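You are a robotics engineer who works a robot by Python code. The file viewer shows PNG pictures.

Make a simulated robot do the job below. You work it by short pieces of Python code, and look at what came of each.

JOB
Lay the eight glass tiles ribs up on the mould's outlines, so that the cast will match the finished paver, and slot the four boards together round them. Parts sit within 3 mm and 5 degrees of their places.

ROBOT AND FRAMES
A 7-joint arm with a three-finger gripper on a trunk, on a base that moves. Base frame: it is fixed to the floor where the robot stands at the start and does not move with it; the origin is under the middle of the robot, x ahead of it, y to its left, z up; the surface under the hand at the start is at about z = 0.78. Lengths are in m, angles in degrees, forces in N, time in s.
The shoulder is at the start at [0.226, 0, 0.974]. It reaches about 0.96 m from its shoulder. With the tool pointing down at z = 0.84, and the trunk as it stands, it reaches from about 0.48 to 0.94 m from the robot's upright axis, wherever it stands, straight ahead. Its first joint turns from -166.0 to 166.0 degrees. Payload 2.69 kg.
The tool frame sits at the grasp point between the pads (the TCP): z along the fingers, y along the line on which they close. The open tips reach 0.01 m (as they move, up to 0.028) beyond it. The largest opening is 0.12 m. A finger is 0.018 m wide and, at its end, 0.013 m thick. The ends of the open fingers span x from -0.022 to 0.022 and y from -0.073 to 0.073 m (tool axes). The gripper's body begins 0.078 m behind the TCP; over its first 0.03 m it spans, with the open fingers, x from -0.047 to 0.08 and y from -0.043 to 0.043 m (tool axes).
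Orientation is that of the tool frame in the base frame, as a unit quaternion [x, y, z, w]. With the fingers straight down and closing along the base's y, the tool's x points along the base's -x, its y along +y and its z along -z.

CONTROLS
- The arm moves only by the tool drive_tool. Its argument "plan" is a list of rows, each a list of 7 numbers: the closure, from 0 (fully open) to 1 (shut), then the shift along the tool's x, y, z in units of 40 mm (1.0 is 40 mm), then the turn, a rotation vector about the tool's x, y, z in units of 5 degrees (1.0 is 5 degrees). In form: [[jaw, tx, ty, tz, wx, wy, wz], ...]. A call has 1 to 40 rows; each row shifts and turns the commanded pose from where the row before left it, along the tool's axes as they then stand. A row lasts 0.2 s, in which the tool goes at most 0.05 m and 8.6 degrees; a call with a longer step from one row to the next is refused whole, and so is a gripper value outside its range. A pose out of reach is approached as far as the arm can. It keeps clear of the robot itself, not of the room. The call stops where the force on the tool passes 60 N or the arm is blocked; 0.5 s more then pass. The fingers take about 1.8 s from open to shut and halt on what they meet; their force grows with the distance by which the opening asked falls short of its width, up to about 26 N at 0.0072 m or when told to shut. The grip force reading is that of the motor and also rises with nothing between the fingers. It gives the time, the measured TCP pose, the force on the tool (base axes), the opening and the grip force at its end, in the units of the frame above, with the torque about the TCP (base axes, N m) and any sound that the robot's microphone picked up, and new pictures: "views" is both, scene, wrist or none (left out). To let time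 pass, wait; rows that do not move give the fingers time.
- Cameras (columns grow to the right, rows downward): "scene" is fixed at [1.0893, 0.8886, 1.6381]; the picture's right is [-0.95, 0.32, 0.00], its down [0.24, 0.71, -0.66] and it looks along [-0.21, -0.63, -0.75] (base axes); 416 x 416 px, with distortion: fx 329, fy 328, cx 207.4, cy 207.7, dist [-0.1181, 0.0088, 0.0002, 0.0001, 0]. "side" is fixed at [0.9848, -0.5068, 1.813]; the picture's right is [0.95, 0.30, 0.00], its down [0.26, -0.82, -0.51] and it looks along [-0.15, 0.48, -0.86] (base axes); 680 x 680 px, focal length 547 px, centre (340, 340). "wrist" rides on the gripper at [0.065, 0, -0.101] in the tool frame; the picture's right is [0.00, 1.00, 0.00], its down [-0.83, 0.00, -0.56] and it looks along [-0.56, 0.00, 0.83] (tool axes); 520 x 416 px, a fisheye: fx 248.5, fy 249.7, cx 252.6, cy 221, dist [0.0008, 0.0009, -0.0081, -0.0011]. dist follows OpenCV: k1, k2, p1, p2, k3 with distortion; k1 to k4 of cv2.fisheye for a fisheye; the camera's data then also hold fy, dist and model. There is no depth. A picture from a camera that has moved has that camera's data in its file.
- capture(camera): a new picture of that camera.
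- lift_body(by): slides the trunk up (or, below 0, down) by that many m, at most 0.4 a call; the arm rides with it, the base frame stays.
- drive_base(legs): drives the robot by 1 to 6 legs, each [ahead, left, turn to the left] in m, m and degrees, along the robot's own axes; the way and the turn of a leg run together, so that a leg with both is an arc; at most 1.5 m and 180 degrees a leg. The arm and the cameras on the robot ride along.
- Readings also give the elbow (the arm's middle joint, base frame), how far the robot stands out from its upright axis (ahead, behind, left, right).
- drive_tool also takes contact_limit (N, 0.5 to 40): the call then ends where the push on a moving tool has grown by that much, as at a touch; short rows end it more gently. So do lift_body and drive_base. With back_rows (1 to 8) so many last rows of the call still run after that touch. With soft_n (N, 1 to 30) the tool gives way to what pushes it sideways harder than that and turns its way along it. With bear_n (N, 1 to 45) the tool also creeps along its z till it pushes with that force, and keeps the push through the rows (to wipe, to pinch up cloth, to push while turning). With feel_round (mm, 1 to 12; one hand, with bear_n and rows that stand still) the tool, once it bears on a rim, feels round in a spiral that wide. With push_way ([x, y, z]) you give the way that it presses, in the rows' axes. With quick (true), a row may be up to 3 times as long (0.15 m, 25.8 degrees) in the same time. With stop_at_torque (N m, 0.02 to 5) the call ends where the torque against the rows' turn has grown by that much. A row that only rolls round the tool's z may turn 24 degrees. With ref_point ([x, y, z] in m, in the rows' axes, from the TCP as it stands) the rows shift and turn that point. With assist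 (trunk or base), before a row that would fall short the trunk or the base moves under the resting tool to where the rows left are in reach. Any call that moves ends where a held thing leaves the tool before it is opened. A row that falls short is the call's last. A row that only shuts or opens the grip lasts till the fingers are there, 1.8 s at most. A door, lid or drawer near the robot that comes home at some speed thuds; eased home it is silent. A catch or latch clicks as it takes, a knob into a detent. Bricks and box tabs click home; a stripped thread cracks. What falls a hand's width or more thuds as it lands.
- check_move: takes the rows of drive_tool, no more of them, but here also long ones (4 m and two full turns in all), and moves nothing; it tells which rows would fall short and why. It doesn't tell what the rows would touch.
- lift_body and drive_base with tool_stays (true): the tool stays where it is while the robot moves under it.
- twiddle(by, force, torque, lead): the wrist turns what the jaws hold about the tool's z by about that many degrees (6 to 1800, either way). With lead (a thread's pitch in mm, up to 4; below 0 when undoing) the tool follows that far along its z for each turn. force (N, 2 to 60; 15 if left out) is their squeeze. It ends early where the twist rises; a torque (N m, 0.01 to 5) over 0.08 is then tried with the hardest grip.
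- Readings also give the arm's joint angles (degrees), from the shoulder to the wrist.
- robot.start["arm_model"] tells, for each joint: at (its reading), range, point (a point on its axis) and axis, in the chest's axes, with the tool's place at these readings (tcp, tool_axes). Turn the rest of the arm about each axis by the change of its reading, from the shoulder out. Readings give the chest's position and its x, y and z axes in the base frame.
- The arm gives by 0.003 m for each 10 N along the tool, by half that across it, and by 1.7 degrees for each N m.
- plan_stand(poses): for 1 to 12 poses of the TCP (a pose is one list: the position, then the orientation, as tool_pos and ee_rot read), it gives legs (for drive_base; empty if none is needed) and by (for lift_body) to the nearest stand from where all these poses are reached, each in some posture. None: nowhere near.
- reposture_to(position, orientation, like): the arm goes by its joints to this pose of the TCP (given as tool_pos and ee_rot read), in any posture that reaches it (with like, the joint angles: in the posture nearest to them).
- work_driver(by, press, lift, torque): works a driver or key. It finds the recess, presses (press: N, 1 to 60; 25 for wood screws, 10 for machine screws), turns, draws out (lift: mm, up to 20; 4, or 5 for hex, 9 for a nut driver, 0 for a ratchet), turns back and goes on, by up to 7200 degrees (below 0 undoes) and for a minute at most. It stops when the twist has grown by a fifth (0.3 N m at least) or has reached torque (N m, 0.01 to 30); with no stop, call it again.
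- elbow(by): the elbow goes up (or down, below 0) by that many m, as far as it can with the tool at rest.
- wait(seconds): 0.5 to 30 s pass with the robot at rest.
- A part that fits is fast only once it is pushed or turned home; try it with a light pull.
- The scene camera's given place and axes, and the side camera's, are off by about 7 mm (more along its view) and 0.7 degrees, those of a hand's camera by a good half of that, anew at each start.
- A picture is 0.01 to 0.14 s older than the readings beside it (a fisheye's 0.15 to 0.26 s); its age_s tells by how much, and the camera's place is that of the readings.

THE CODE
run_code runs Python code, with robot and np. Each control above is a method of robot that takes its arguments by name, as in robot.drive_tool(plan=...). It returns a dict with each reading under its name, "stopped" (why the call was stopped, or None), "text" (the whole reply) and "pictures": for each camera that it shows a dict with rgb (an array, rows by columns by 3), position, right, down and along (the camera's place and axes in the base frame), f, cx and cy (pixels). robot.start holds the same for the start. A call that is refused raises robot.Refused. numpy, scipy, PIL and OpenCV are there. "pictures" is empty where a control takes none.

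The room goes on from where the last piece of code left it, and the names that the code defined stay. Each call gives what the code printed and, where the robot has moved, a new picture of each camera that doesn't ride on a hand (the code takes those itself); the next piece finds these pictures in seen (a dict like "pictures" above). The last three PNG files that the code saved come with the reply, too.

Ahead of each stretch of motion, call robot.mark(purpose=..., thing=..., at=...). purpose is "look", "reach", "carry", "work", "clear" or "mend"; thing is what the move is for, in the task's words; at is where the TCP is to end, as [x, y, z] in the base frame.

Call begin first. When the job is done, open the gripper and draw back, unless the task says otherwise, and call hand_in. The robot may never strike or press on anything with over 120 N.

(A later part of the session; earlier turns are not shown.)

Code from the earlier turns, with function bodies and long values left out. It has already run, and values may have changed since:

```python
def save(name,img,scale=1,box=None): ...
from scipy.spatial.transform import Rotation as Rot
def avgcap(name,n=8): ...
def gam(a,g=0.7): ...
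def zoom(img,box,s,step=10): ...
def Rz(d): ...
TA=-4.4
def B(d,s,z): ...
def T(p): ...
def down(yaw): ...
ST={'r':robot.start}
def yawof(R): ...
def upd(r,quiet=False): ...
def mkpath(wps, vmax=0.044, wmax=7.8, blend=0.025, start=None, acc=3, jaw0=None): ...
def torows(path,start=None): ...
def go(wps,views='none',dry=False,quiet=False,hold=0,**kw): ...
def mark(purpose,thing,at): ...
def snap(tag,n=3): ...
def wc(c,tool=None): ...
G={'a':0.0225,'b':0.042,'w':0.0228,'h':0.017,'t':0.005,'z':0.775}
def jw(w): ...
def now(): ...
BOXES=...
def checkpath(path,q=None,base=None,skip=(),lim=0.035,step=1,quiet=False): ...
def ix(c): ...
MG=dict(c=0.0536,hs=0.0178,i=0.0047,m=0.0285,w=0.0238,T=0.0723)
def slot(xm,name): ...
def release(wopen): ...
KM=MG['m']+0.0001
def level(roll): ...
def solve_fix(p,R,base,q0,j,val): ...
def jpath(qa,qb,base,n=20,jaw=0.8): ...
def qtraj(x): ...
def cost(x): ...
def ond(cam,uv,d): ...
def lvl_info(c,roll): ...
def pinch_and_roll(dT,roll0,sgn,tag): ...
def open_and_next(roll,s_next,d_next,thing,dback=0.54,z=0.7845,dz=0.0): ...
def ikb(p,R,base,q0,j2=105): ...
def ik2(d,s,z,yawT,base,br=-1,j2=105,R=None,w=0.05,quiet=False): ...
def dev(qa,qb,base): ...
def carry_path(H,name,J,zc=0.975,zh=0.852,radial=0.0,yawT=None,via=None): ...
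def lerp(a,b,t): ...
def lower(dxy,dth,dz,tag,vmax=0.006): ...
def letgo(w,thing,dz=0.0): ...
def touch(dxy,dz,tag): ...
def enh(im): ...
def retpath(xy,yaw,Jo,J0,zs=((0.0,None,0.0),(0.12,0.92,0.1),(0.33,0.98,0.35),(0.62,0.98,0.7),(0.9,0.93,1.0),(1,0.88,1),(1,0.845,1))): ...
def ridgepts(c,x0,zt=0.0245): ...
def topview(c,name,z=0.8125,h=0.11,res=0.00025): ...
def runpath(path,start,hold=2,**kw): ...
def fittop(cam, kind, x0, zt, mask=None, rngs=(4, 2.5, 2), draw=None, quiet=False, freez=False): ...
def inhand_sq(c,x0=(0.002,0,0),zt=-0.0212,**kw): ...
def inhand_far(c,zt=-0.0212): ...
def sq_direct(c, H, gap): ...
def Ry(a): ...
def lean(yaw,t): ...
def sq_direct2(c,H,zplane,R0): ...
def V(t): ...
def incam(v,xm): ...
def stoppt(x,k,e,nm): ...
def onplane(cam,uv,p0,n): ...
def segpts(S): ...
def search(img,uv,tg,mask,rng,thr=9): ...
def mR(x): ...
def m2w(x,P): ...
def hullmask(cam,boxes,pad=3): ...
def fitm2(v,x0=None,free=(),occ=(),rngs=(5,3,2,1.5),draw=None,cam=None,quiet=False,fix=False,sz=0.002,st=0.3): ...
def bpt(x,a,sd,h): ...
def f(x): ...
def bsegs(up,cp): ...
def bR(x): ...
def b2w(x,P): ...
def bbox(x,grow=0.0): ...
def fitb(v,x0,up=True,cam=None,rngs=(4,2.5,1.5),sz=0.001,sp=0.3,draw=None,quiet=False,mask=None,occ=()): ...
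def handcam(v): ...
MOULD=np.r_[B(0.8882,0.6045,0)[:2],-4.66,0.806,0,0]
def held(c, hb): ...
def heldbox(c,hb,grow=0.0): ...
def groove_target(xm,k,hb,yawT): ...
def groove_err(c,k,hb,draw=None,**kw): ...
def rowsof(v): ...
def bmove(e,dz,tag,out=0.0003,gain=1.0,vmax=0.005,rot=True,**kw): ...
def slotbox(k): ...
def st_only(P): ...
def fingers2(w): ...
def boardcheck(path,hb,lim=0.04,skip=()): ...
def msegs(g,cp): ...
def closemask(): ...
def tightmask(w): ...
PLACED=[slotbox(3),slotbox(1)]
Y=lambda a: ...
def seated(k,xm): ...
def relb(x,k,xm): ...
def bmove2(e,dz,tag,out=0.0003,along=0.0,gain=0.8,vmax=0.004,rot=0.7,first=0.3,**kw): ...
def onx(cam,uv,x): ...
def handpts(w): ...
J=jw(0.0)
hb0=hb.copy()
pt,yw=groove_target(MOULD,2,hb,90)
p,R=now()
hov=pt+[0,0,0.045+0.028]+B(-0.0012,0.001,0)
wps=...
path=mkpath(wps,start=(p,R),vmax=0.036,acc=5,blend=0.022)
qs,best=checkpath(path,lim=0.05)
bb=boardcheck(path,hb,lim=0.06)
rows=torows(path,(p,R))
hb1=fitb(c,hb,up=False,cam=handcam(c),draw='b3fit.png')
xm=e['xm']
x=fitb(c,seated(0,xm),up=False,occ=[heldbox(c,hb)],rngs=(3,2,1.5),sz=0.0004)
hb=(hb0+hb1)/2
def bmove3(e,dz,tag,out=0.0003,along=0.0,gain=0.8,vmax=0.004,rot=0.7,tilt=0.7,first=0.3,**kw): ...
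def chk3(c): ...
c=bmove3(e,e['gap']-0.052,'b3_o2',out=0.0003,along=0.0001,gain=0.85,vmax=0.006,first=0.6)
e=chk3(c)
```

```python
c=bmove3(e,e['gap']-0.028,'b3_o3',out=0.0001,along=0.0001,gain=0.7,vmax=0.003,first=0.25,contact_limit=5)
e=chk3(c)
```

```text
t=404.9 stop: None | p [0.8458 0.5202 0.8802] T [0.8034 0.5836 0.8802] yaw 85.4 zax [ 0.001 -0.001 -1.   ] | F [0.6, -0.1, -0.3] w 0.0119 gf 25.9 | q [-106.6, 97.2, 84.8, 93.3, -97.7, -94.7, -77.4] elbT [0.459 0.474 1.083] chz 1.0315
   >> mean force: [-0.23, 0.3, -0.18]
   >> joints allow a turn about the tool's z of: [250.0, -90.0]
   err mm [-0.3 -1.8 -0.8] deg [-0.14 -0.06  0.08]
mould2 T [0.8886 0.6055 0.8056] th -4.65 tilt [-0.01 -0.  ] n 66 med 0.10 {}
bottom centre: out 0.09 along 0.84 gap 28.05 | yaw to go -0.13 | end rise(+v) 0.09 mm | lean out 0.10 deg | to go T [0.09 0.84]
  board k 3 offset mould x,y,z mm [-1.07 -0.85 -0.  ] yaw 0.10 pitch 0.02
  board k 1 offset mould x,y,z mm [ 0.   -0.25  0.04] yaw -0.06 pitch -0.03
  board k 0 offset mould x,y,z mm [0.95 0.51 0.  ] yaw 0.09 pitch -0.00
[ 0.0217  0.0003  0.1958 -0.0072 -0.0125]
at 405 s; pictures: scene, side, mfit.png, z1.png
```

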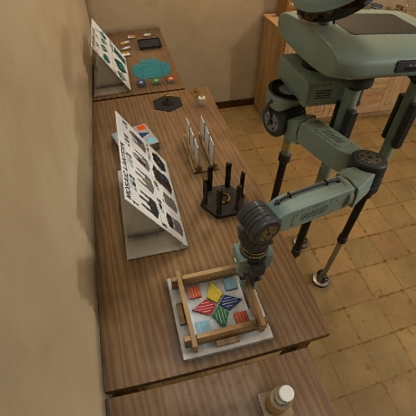

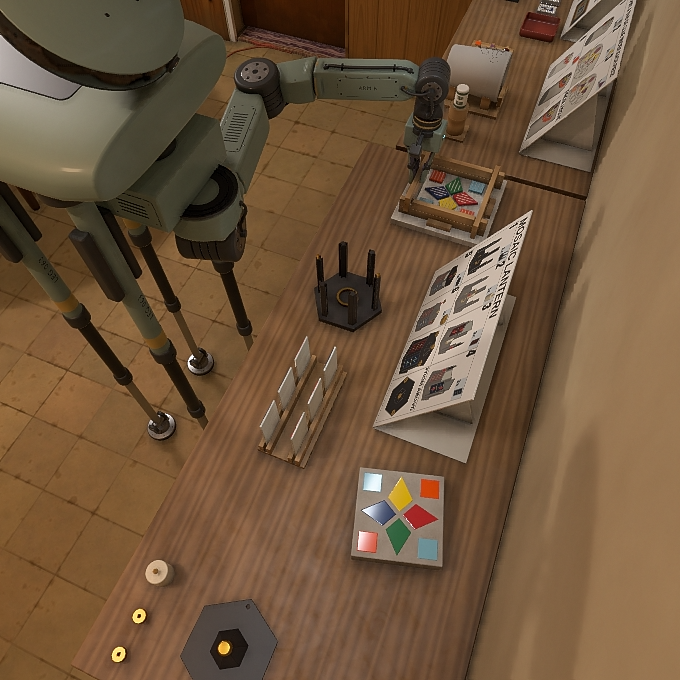

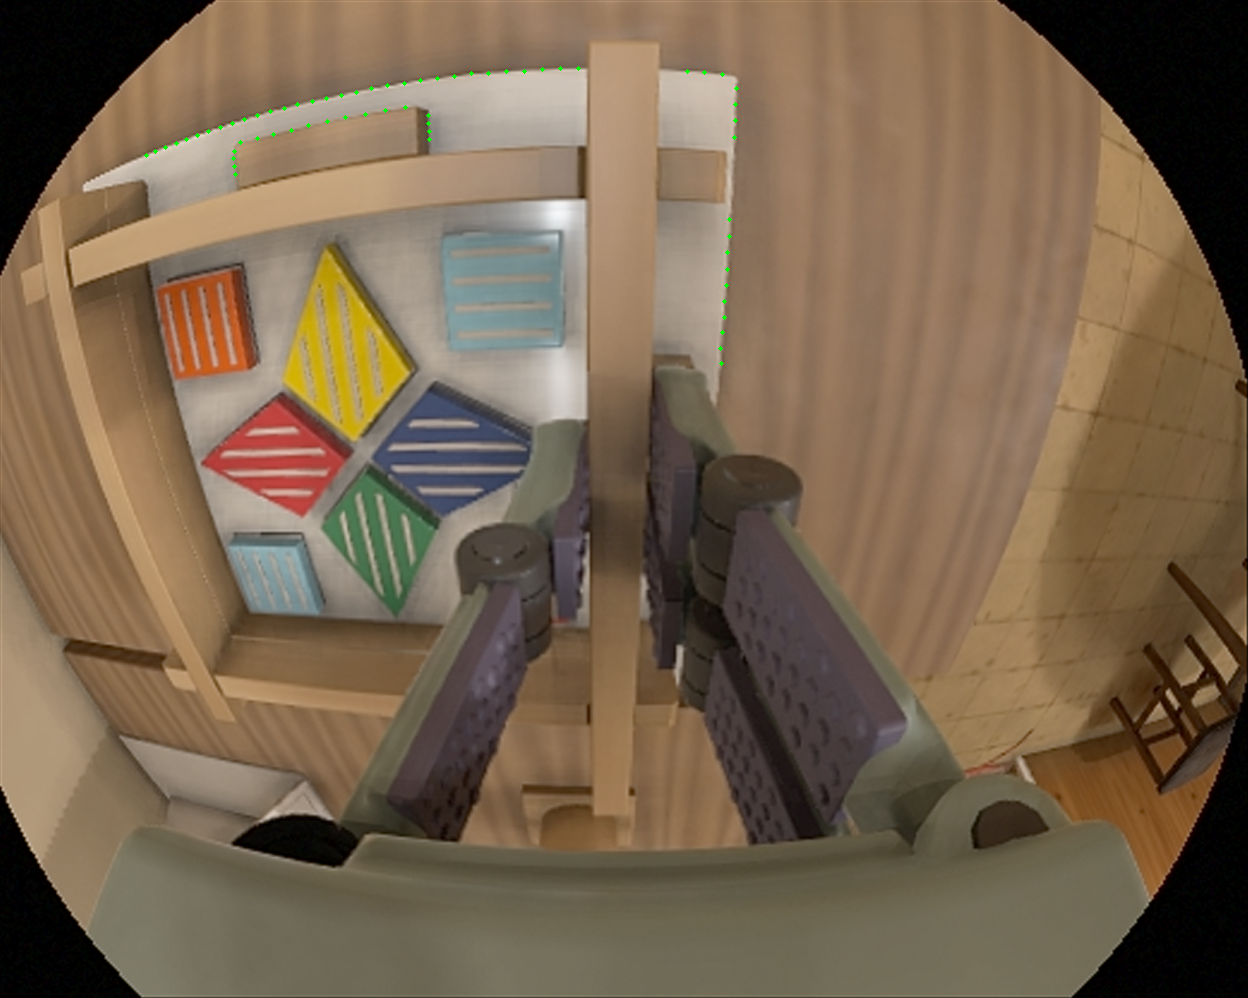

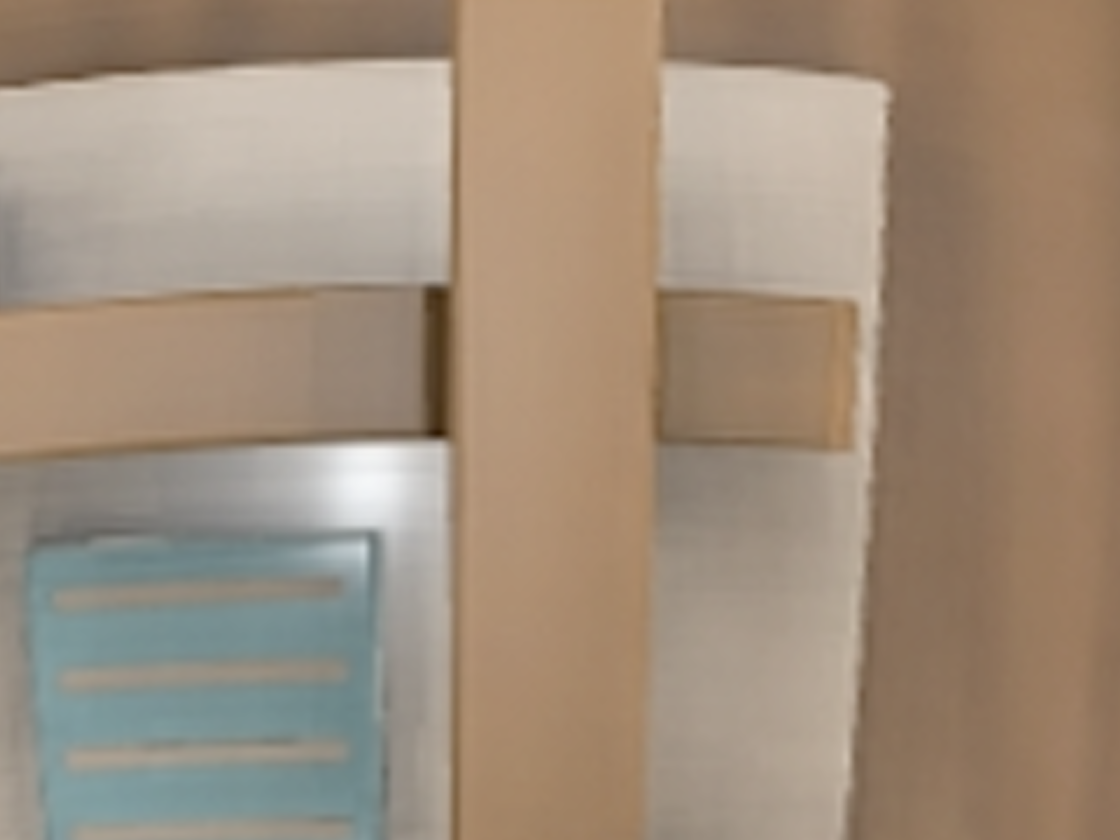

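```python
c=bmove3(e,e['gap']-0.0142,'b3_o4',out=0.0001,along=0.0001,gain=0.8,vmax=0.002,first=0.25,tilt=0.0,contact_limit=5.5)
e=chk3(c)
```

```text
t=406.6 stop: stopped in row 6: the force on the tool changed by as much as was asked; the commanded pose now lies on the row's line, as far along as the tool got | p [0.8441 0.5209 0.873 ] T [0.8016 0.5841 0.873 ] yaw 85.2 zax [-0.002 -0.004 -1.   ] | F [0.0, 0.2, -0.3] w 0.0119 gf 26.0 | q [-106.7, 96.5, 85.0, 93.2, -97.1, -94.6, -77.2] elbT [0.46  0.474 1.076] chz 1.0314
   >> joints allow a turn about the tool's z of: [250.0, -90.0]
   >> stopped in row 6: the force on the tool changed by as much as was asked; the commanded pose now lies on the row's line, as far along as the tool got
   err mm [-1.8  0.   6.7] deg [-0.13  0.19  0.  ]
mould2 T [0.8876 0.6049 0.8062] th -4.70 tilt [-0.03  0.  ] n 67 med 0.11 {}
bottom centre: out 0.74 along 0.10 gap 20.87 | yaw to go -0.14 | end rise(+v) 0.37 mm | lean out -0.01 deg | to go T [0.74 0.09]
  board k 3 offset mould x,y,z mm [-0.95 -0.37 -0.  ] yaw 0.15 pitch 0.02
  board k 1 offset mould x,y,z mm [-1.24  0.04  0.  ] yaw 0.14 pitch -0.01
  board k 0 offset mould x,y,z mm [-1.18 -0.42  0.  ] yaw 0.15 pitch -0.01
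[ 0.0215  0.0003  0.1877 -0.0069 -0.033 ]
at 407 s; pictures: scene, side, mfit.png, z1.png
```

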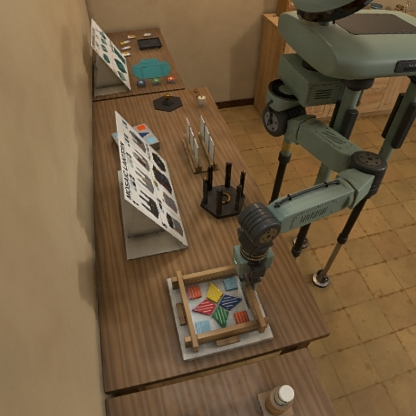

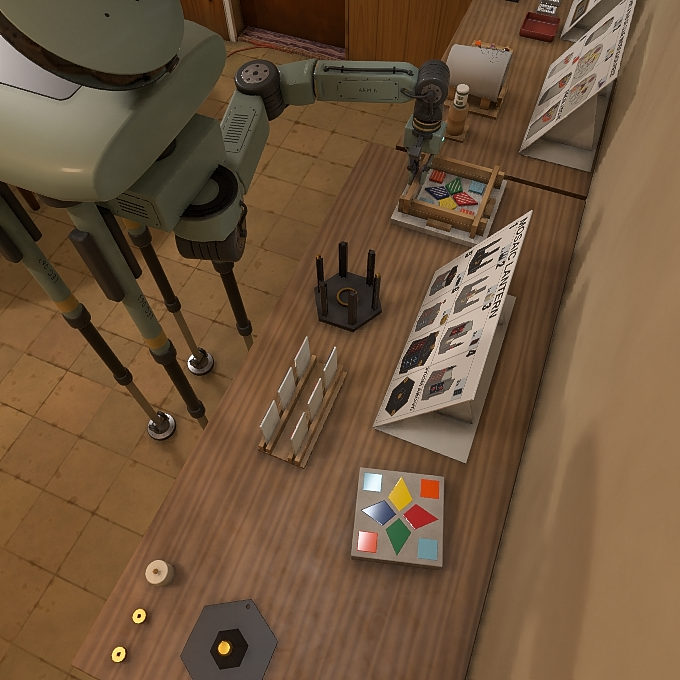

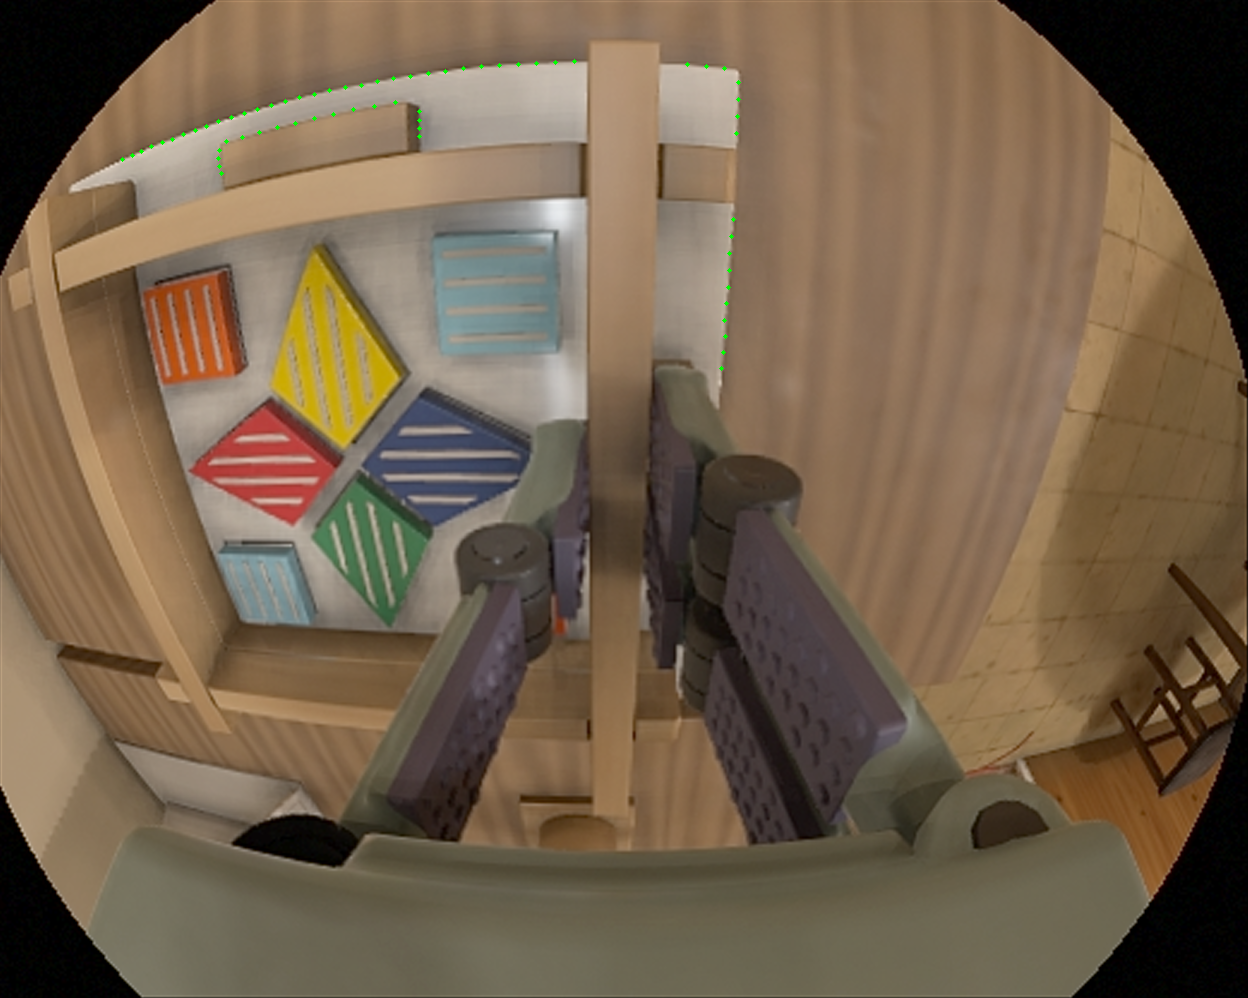

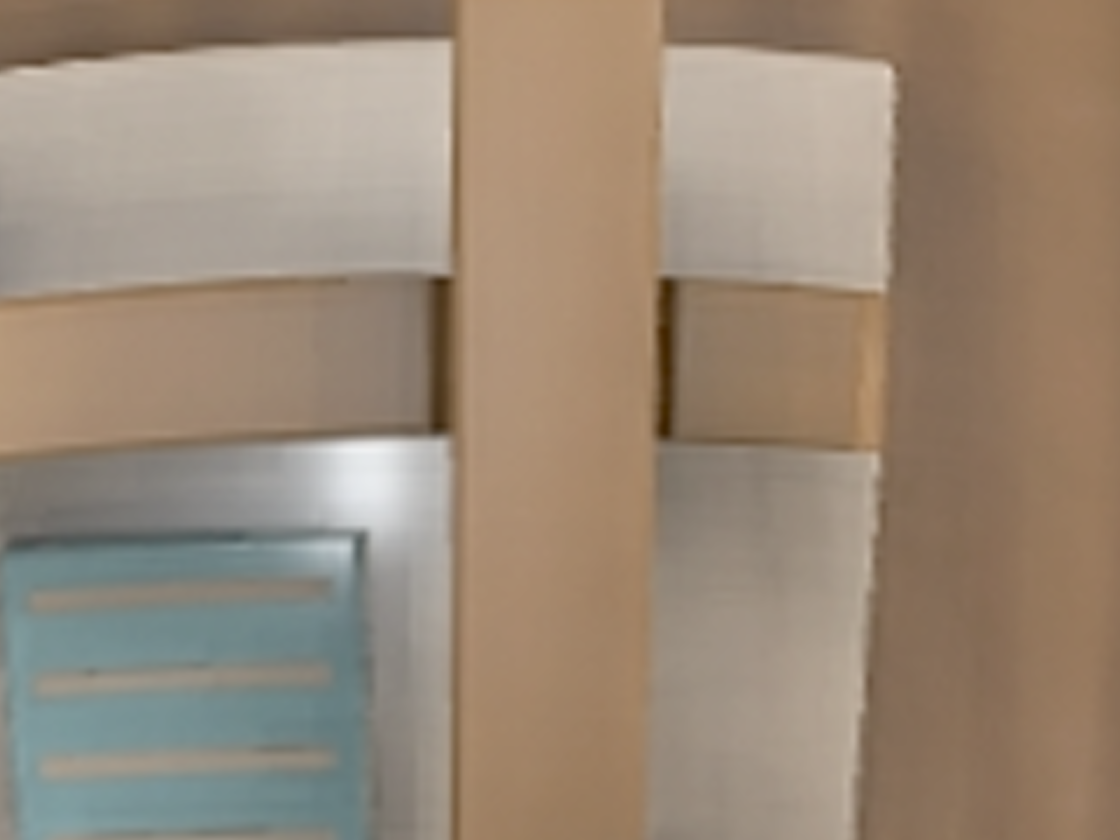

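```python
c=bmove3(e,e['gap']+0.0003,'b3_o5',out=0.0000,along=0.0001,gain=1.0,vmax=0.0016,first=0.15,tilt=0.5,contact_limit=7)
e=chk3(c)
print(ST['r']['text'])
```

```text
t=410.2 stop: None | p [0.8455 0.5207 0.8528] T [0.8031 0.584  0.8528] yaw 84.9 zax [ 0.004 -0.007 -1.   ] | F [2.7, -0.6, 0.6] w 0.0119 gf 26.2 | q [-106.9, 94.7, 86.2, 93.8, -95.3, -93.2, -77.0] elbT [0.458 0.474 1.063] chz 1.0314
   >> mean force: [2.98, -0.08, 0.96]
   >> joints allow a turn about the tool's z of: [250.0, -90.0]
   err mm [0.4 0.1 0.5] deg [-0.26 -0.24 -0.27]
mould2 T [0.889  0.6068 0.8059] th -4.67 tilt [-0.01  0.01] n 64 med 0.10 {}
bottom centre: out -0.15 along 0.31 gap 1.04 | yaw to go 0.32 | end rise(+v) 0.53 mm | lean out 0.32 deg | to go T [-0.15  0.31]
  board k 3 offset mould x,y,z mm [-0.78 -0.39 -0.  ] yaw 0.23 pitch 0.02
  board k 1 offset mould x,y,z mm [0.17 0.72 0.  ] yaw -0.30 pitch 0.00
  board k 0 offset mould x,y,z mm [0.49 0.5  0.01] yaw -0.02 pitch -0.01
[ 0.0214  0.0004  0.1958 -0.0071 -0.0493]
clock: 410.2
tool_pos: [0.8455, 0.5207, 0.8528]
ee_rot: [-0.675, 0.738, -0.004, -0.001]
contact_force: [2.7, -0.6, 0.6]
mean force: [2.98, -0.08, 0.96]
ft_torque: [-0.09, -0.14, 0.03]
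gripper_width: 0.0119
finger_force: 26.2
joint angles: [-106.9, 94.7, 86.2, 93.8, -95.3, -93.2, -77.0]
elbow: [0.4928, 0.4372, 1.0628]
joints allow a turn about the tool's z of: [250.0, -90.0]
trunk travel left (down, up): [-0.61, 0.003]
robot x, y, heading: [0.3068, 0.0975, -4.7]
stands out: [0.542, 0.306, 0.513, 0.306]
chest position: [0.4342, 0.0882, 1.0314]
chest axes: [[0.9965, -0.0839, -0.0001], [0.0839, 0.9965, 0.0], [0.0001, 0.0, 1.0]]
at 410 s; pictures: scene, side, mfit.png, z1.png
```

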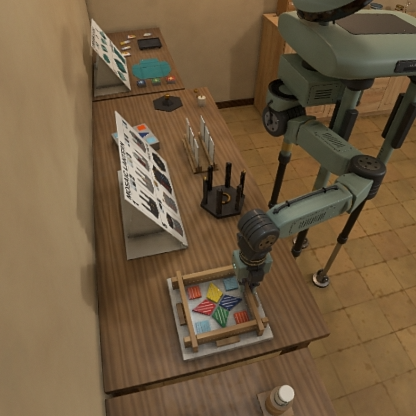

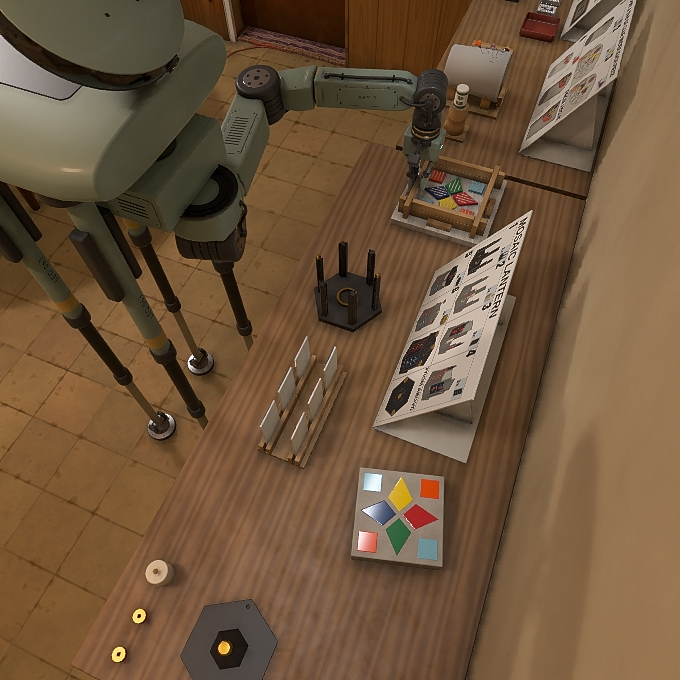

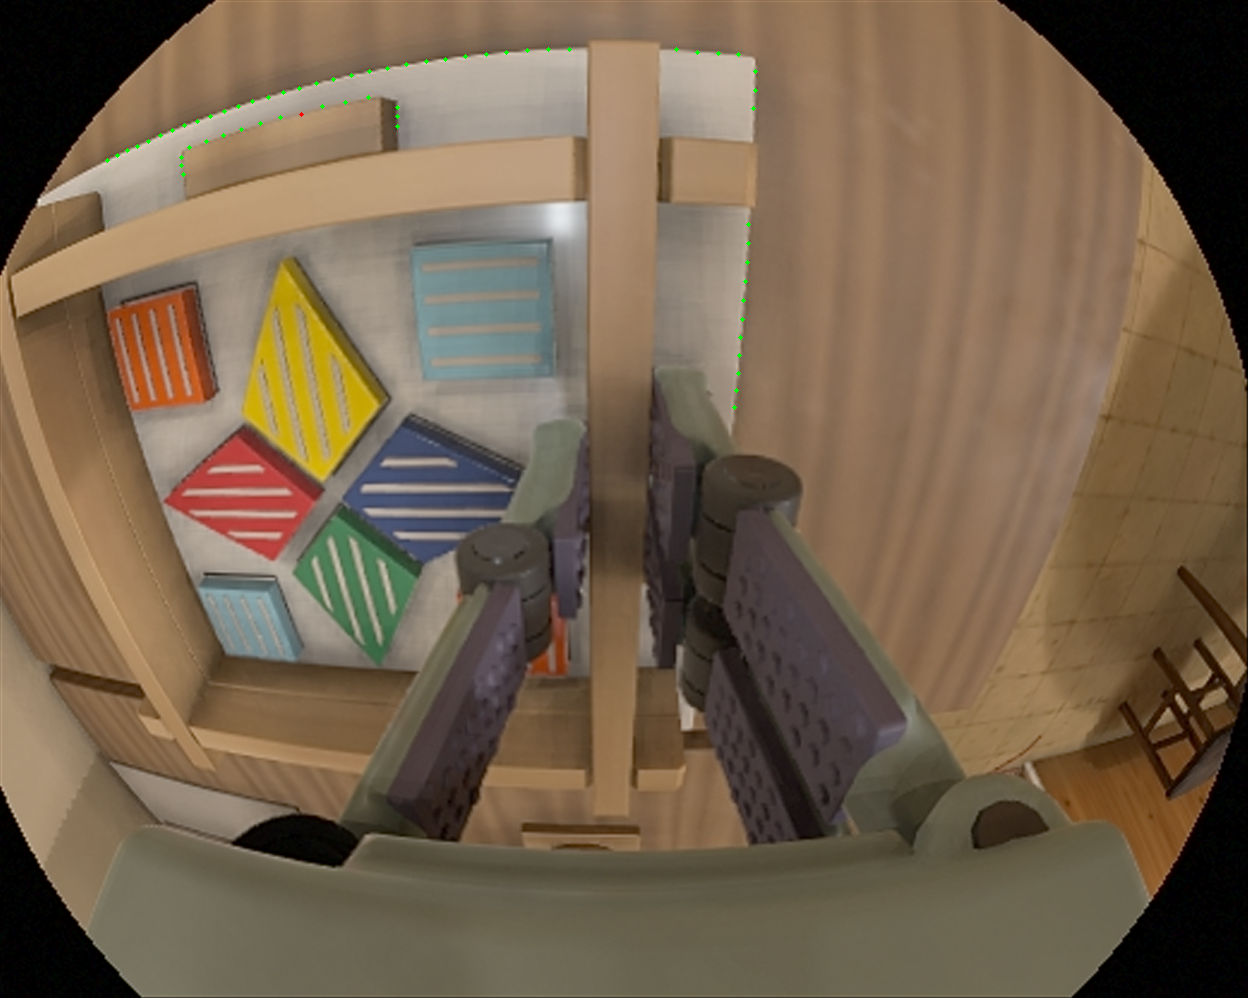

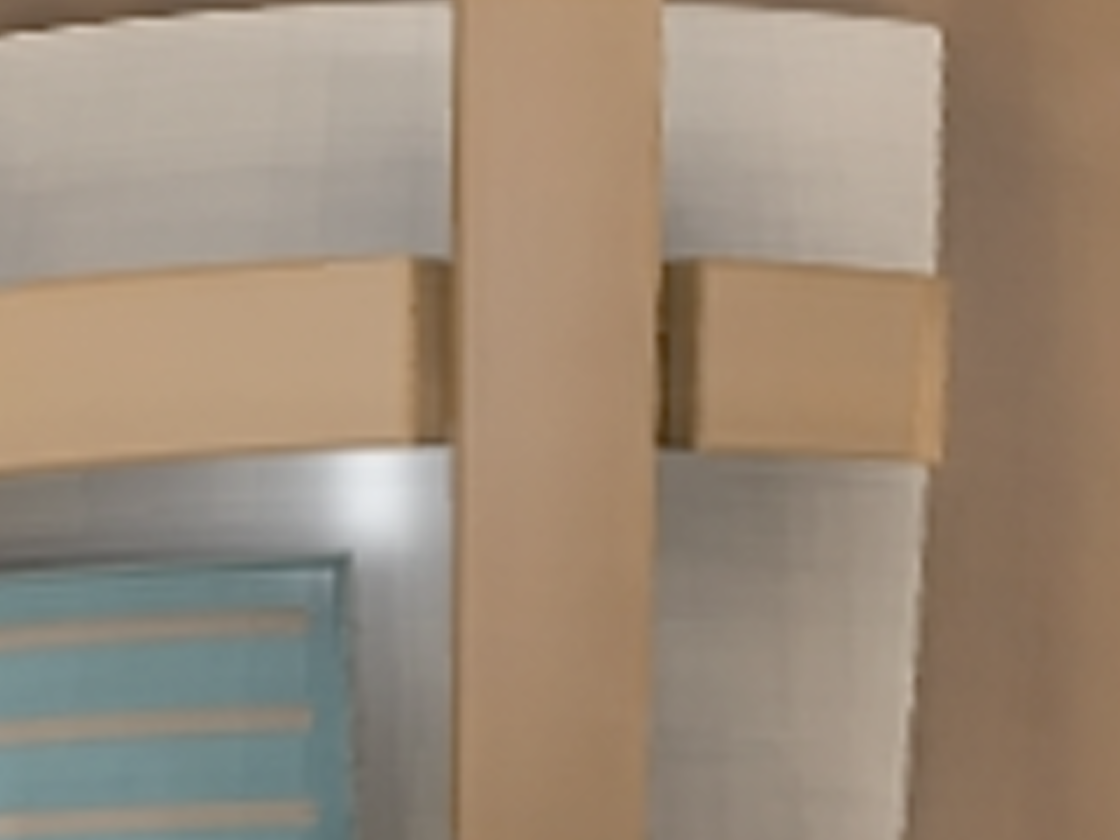

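```python
r=letgo(0.026,'last slots-down board')
c=snap('b3_released',4)
PLACED.append(slotbox(2)); BOXES['pb3']=([0.797,0.496,0.8],[0.810,0.714,0.846])
xm,_=fitm2(c,occ=[m2w(MOULD,P) for P in PLACED])
x=fitb(c,seated(2,xm),up=False,rngs=(3,2,1.5),sz=0.002,sp=1.0,draw='b3fit.png'); relb(x,2,xm)
print(r['text'])
```

```text
mould2 T [0.8886 0.6063 0.8059] th -4.56 tilt [-0.06  0.01] n 64 med 0.09 {}
board xy [0.8476 0.5429] T [0.8035 0.6063 0.846 ] th 85.08 pitch 0.04 dt -0.04 n 104 cross 10 med 0.28
  board k 2 offset mould x,y,z mm [-0.01 -0.3   0.88] yaw -0.36 pitch 0.04
clock: 411.0
tool_pos: [0.8465, 0.5216, 0.8535]
ee_rot: [-0.675, 0.738, 0.0, -0.003]
contact_force: [-0.1, -0.5, -0.1]
mean force: [0.77, 0.05, 0.24]
ft_torque: [0.05, -0.03, 0.03]
gripper_width: 0.0264
finger_force: 0.1
joint angles: [-106.6, 94.8, 86.4, 93.7, -95.2, -93.5, -77.1]
elbow: [0.495, 0.4411, 1.0641]
joints allow a turn about the tool's z of: [250.0, -90.0]
trunk travel left (down, up): [-0.61, 0.003]
robot x, y, heading: [0.3068, 0.0975, -4.7]
stands out: [0.543, 0.306, 0.513, 0.306]
chest position: [0.4341, 0.0883, 1.0315]
chest axes: [[0.9965, -0.0838, 0.0], [0.0838, 0.9965, 0.0], [0.0, 0.0, 1.0]]
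at 411 s; pictures: scene, side, b3fit.png
```

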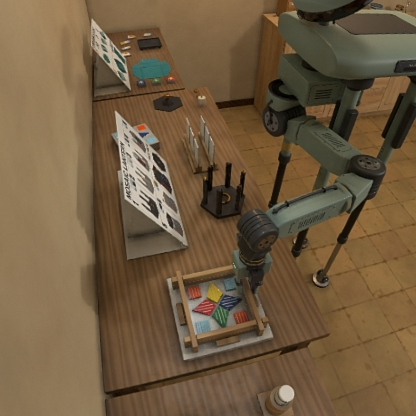

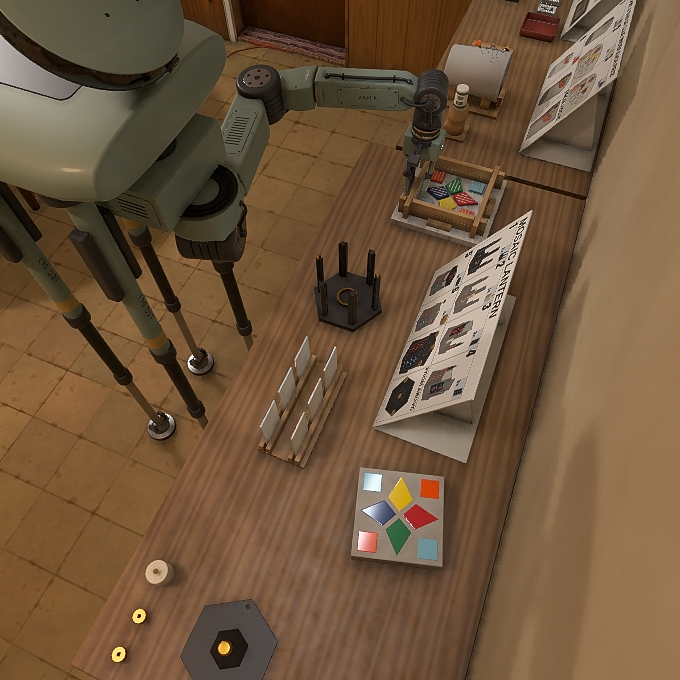

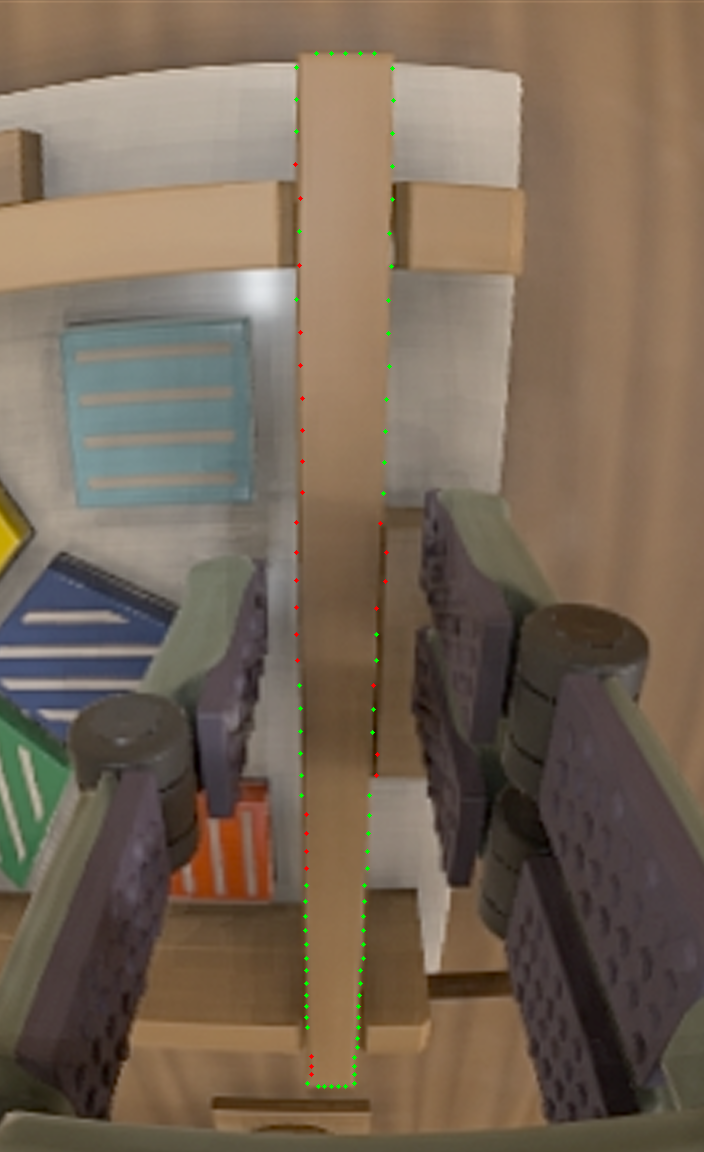

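```python
p,R=now(); J=ST['jaw']
pe=B(0.83,0.55,1.0)
wps=[(p+[0,0,0.05],R,J),(B(0.815,0.57,0.95),Y(90),jw(0.06)),(pe,Y(90),jw(0.11))]
path=mkpath(wps,start=(p,R),vmax=0.02,acc=3,blend=0.012)
qs,best=checkpath(path,lim=0.05)
rows=torows(path,(p,R)); assert 'every row' in robot.check_move(plan=rows[:40])['text']
mark('clear','last slots-down board',pe)
r=runpath(path,(p,R),hold=2)
c=snap('final',8)
save('final.png',zoom(gam(c['rgb']),(60,20,380,300),3.6,0))
xm,_=fitm2(c,occ=[m2w(MOULD,P) for P in PLACED],draw='mfit.png')
for k in range(4):
    occ=[m2w(xm,slotbox(j)) for j in (0,2)] if k%2 else ()
    x=fitb(c,seated(k,xm),up=bool(k%2),occ=occ,rngs=(2.5,2,1.5),sz=0.002,sp=1.0); relb(x,k,xm)
```

```text
10 rows q [-101.  106.   76.   88. -106. -104.  -81.] elb [0.492 0.463 1.14 ] err 0.0000 margin [58. 18. 61. 54. 58. 11. 91.] self 0.088 {'fing-mould': (17, 0), 'fing-pb1': (37, 1), 'fing-pb3': (6, 0)}
t=413.6 stop: None | p [0.8693 0.4848 1.0002] T [0.8295 0.5501 1.0002] yaw 85.4 zax [ 0.001  0.001 -1.   ] | F [-0.6, -0.5, -0.3] w 0.1101 gf 0.1 | q [-102.1, 106.0, 76.1, 89.4, -106.2, -103.4, -81.4] elbT [0.49  0.465 1.144] chz 1.0348
   >> mean force: [0.4, 0.03, 0.46]
   >> joints allow a turn about the tool's z of: [250.0, -70.0]
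   err mm [-0.4  0.1  0.2] deg [ 0.08 -0.08 -0.22]
mould2 T [0.8891 0.606  0.8055] th -4.70 tilt [-0.  0.] n 93 med 0.16 {}
board xy [1.0173 0.5283] T [0.9738 0.6047 0.8444] th 85.07 pitch 0.26 dt 0.56 n 64 cross 10 med 0.13
  board k 0 offset mould x,y,z mm [-0.35 -0.82 -0.35] yaw -0.23 pitch 0.26
board xy [0.9391 0.6206] T [0.8887 0.6908 0.8448] th -4.64 pitch 0.04 dt 0.38 n 74 cross 5 med 0.22
  board k 1 offset mould x,y,z mm [-0.78 -0.34  0.05] yaw 0.06 pitch 0.04
board xy [0.8476 0.5417] T [0.8035 0.6051 0.845 ] th 84.90 pitch -0.19 dt -0.20 n 101 cross 10 med 0.21
  board k 2 offset mould x,y,z mm [-0.43 -1.36  0.22] yaw -0.40 pitch -0.19
board xy [0.925  0.4513] T [0.8876 0.5209 0.8439] th -4.59 pitch 0.12 dt -0.18 n 82 cross 10 med 0.11
  board k 3 offset mould x,y,z mm [-1.01 -0.01 -0.79] yaw 0.11 pitch 0.12
at 414 s; pictures: scene, side, final.png, mfit.png
```

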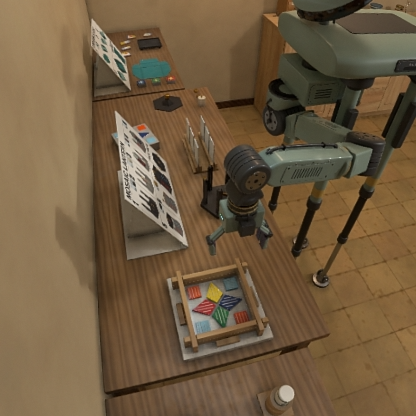

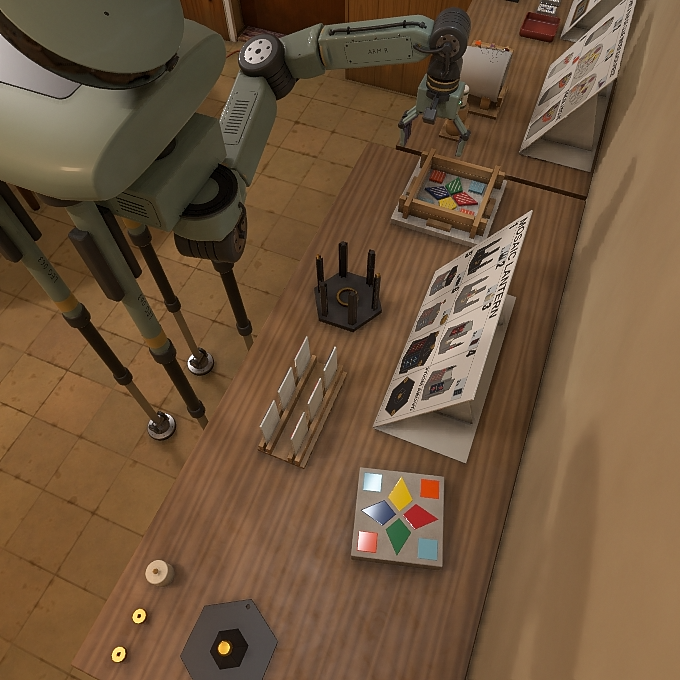

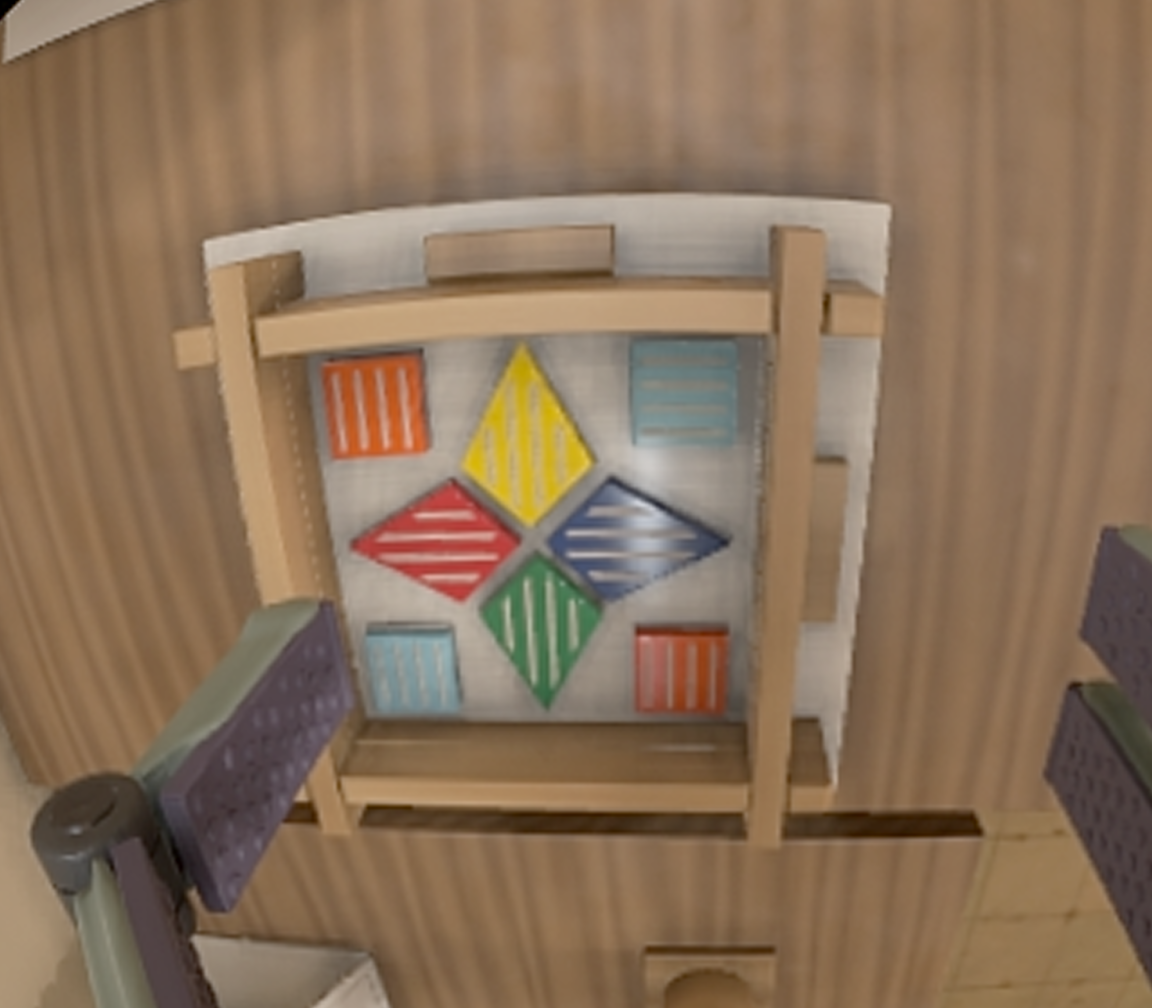

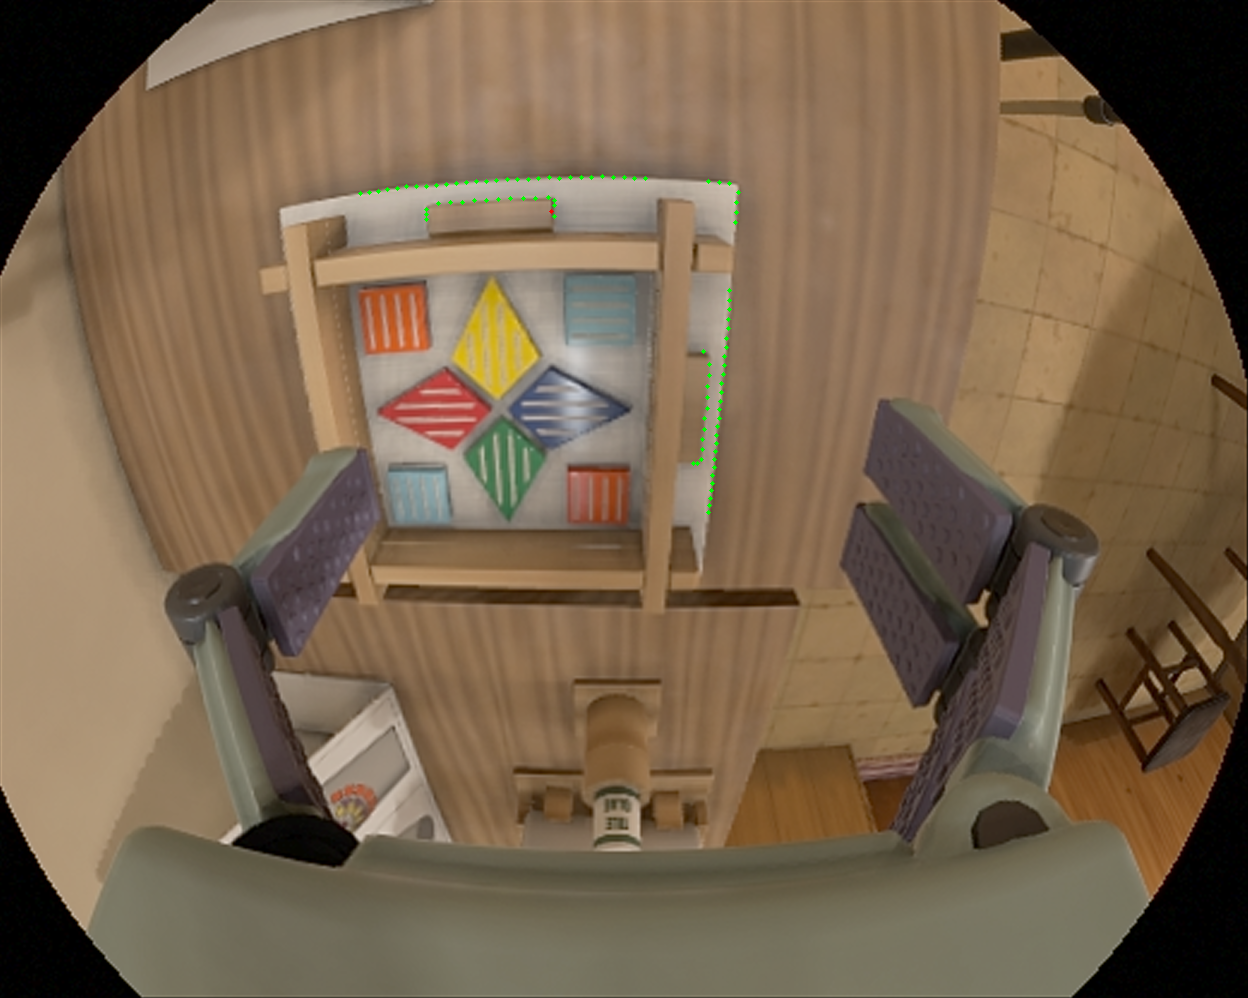

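```python
print(G, MG, KM)
cam=wc(c)
# mould pose from the four boards + plate
for nm in ['k0','k1','k2','k3','s0','s1','s2','s3']:
    sl=slot(xm,nm); kind='kite' if nm[0]=='k' else 'square'
    try: x=fittop(cam,kind,sl,xm[3]+0.0062,rngs=(2.5,2,1.5),quiet=True)
    except Exception as ex:
        print(nm,'ERR',ex); continue
    dv=T([x[0]-sl[0],x[1]-sl[1],0])[:2]*1e3; per=360 if nm[0]=='k' else 90
    print(nm,dv.round(2),'|%.2f| mm'%np.hypot(*dv),'%.2f deg'%((x[2]-sl[2]+per/2)%per-per/2))
s0=robot.start['pictures']['side']['rgb']; s1,_=avgcap('side',4); s1=s1['rgb']
save('cmp_side.png',np.hstack([zoom(gam(s0),(60,60,620,680),1.2,0),zoom(gam(s1),(60,60,620,680),1.2,0)]))
a0=robot.start['pictures']['scene']['rgb']; a1_,_=avgcap('scene',4); a1_=a1_['rgb']
save('cmp_scene.png',np.hstack([zoom(gam(a0),(70,0,350,416),2.3,0),zoom(gam(a1_),(70,0,350,416),2.3,0)]))
topview(c,'top.png',z=xm[3]+0.006,h=0.125)
```

```text
{'a': 0.0227, 'b': 0.0419, 'w': 0.0227, 'h': 0.017, 't': 0.0025, 'z': 0.7835} {'c': np.float64(0.05239140776367611), 'hs': np.float64(0.017160946359321208), 'i': np.float64(0.005011666507885559), 'm': np.float64(0.02830131151169988), 'w': np.float64(0.023212871382062236), 'T': np.float64(0.07053028626208843)} 0.02840131151169988
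k0 [ 0.69 -1.35] |1.51| mm -0.77 deg
k1 [ 0.29 -2.48] |2.50| mm 1.19 deg
k2 [ 0.93 -0.67] |1.14| mm 0.08 deg
k3 [ 0.1  -0.84] |0.85| mm -0.60 deg
s0 [-1.14  1.4 ] |1.81| mm 0.23 deg
s1 [ 1.98 -0.85] |2.15| mm 0.01 deg
s2 [-0.21 -1.33] |1.34| mm -0.30 deg
s3 [-3.33  0.52] |3.37| mm 0.10 deg
at 414 s; pictures: cmp_side.png, cmp_scene.png, top.png
```

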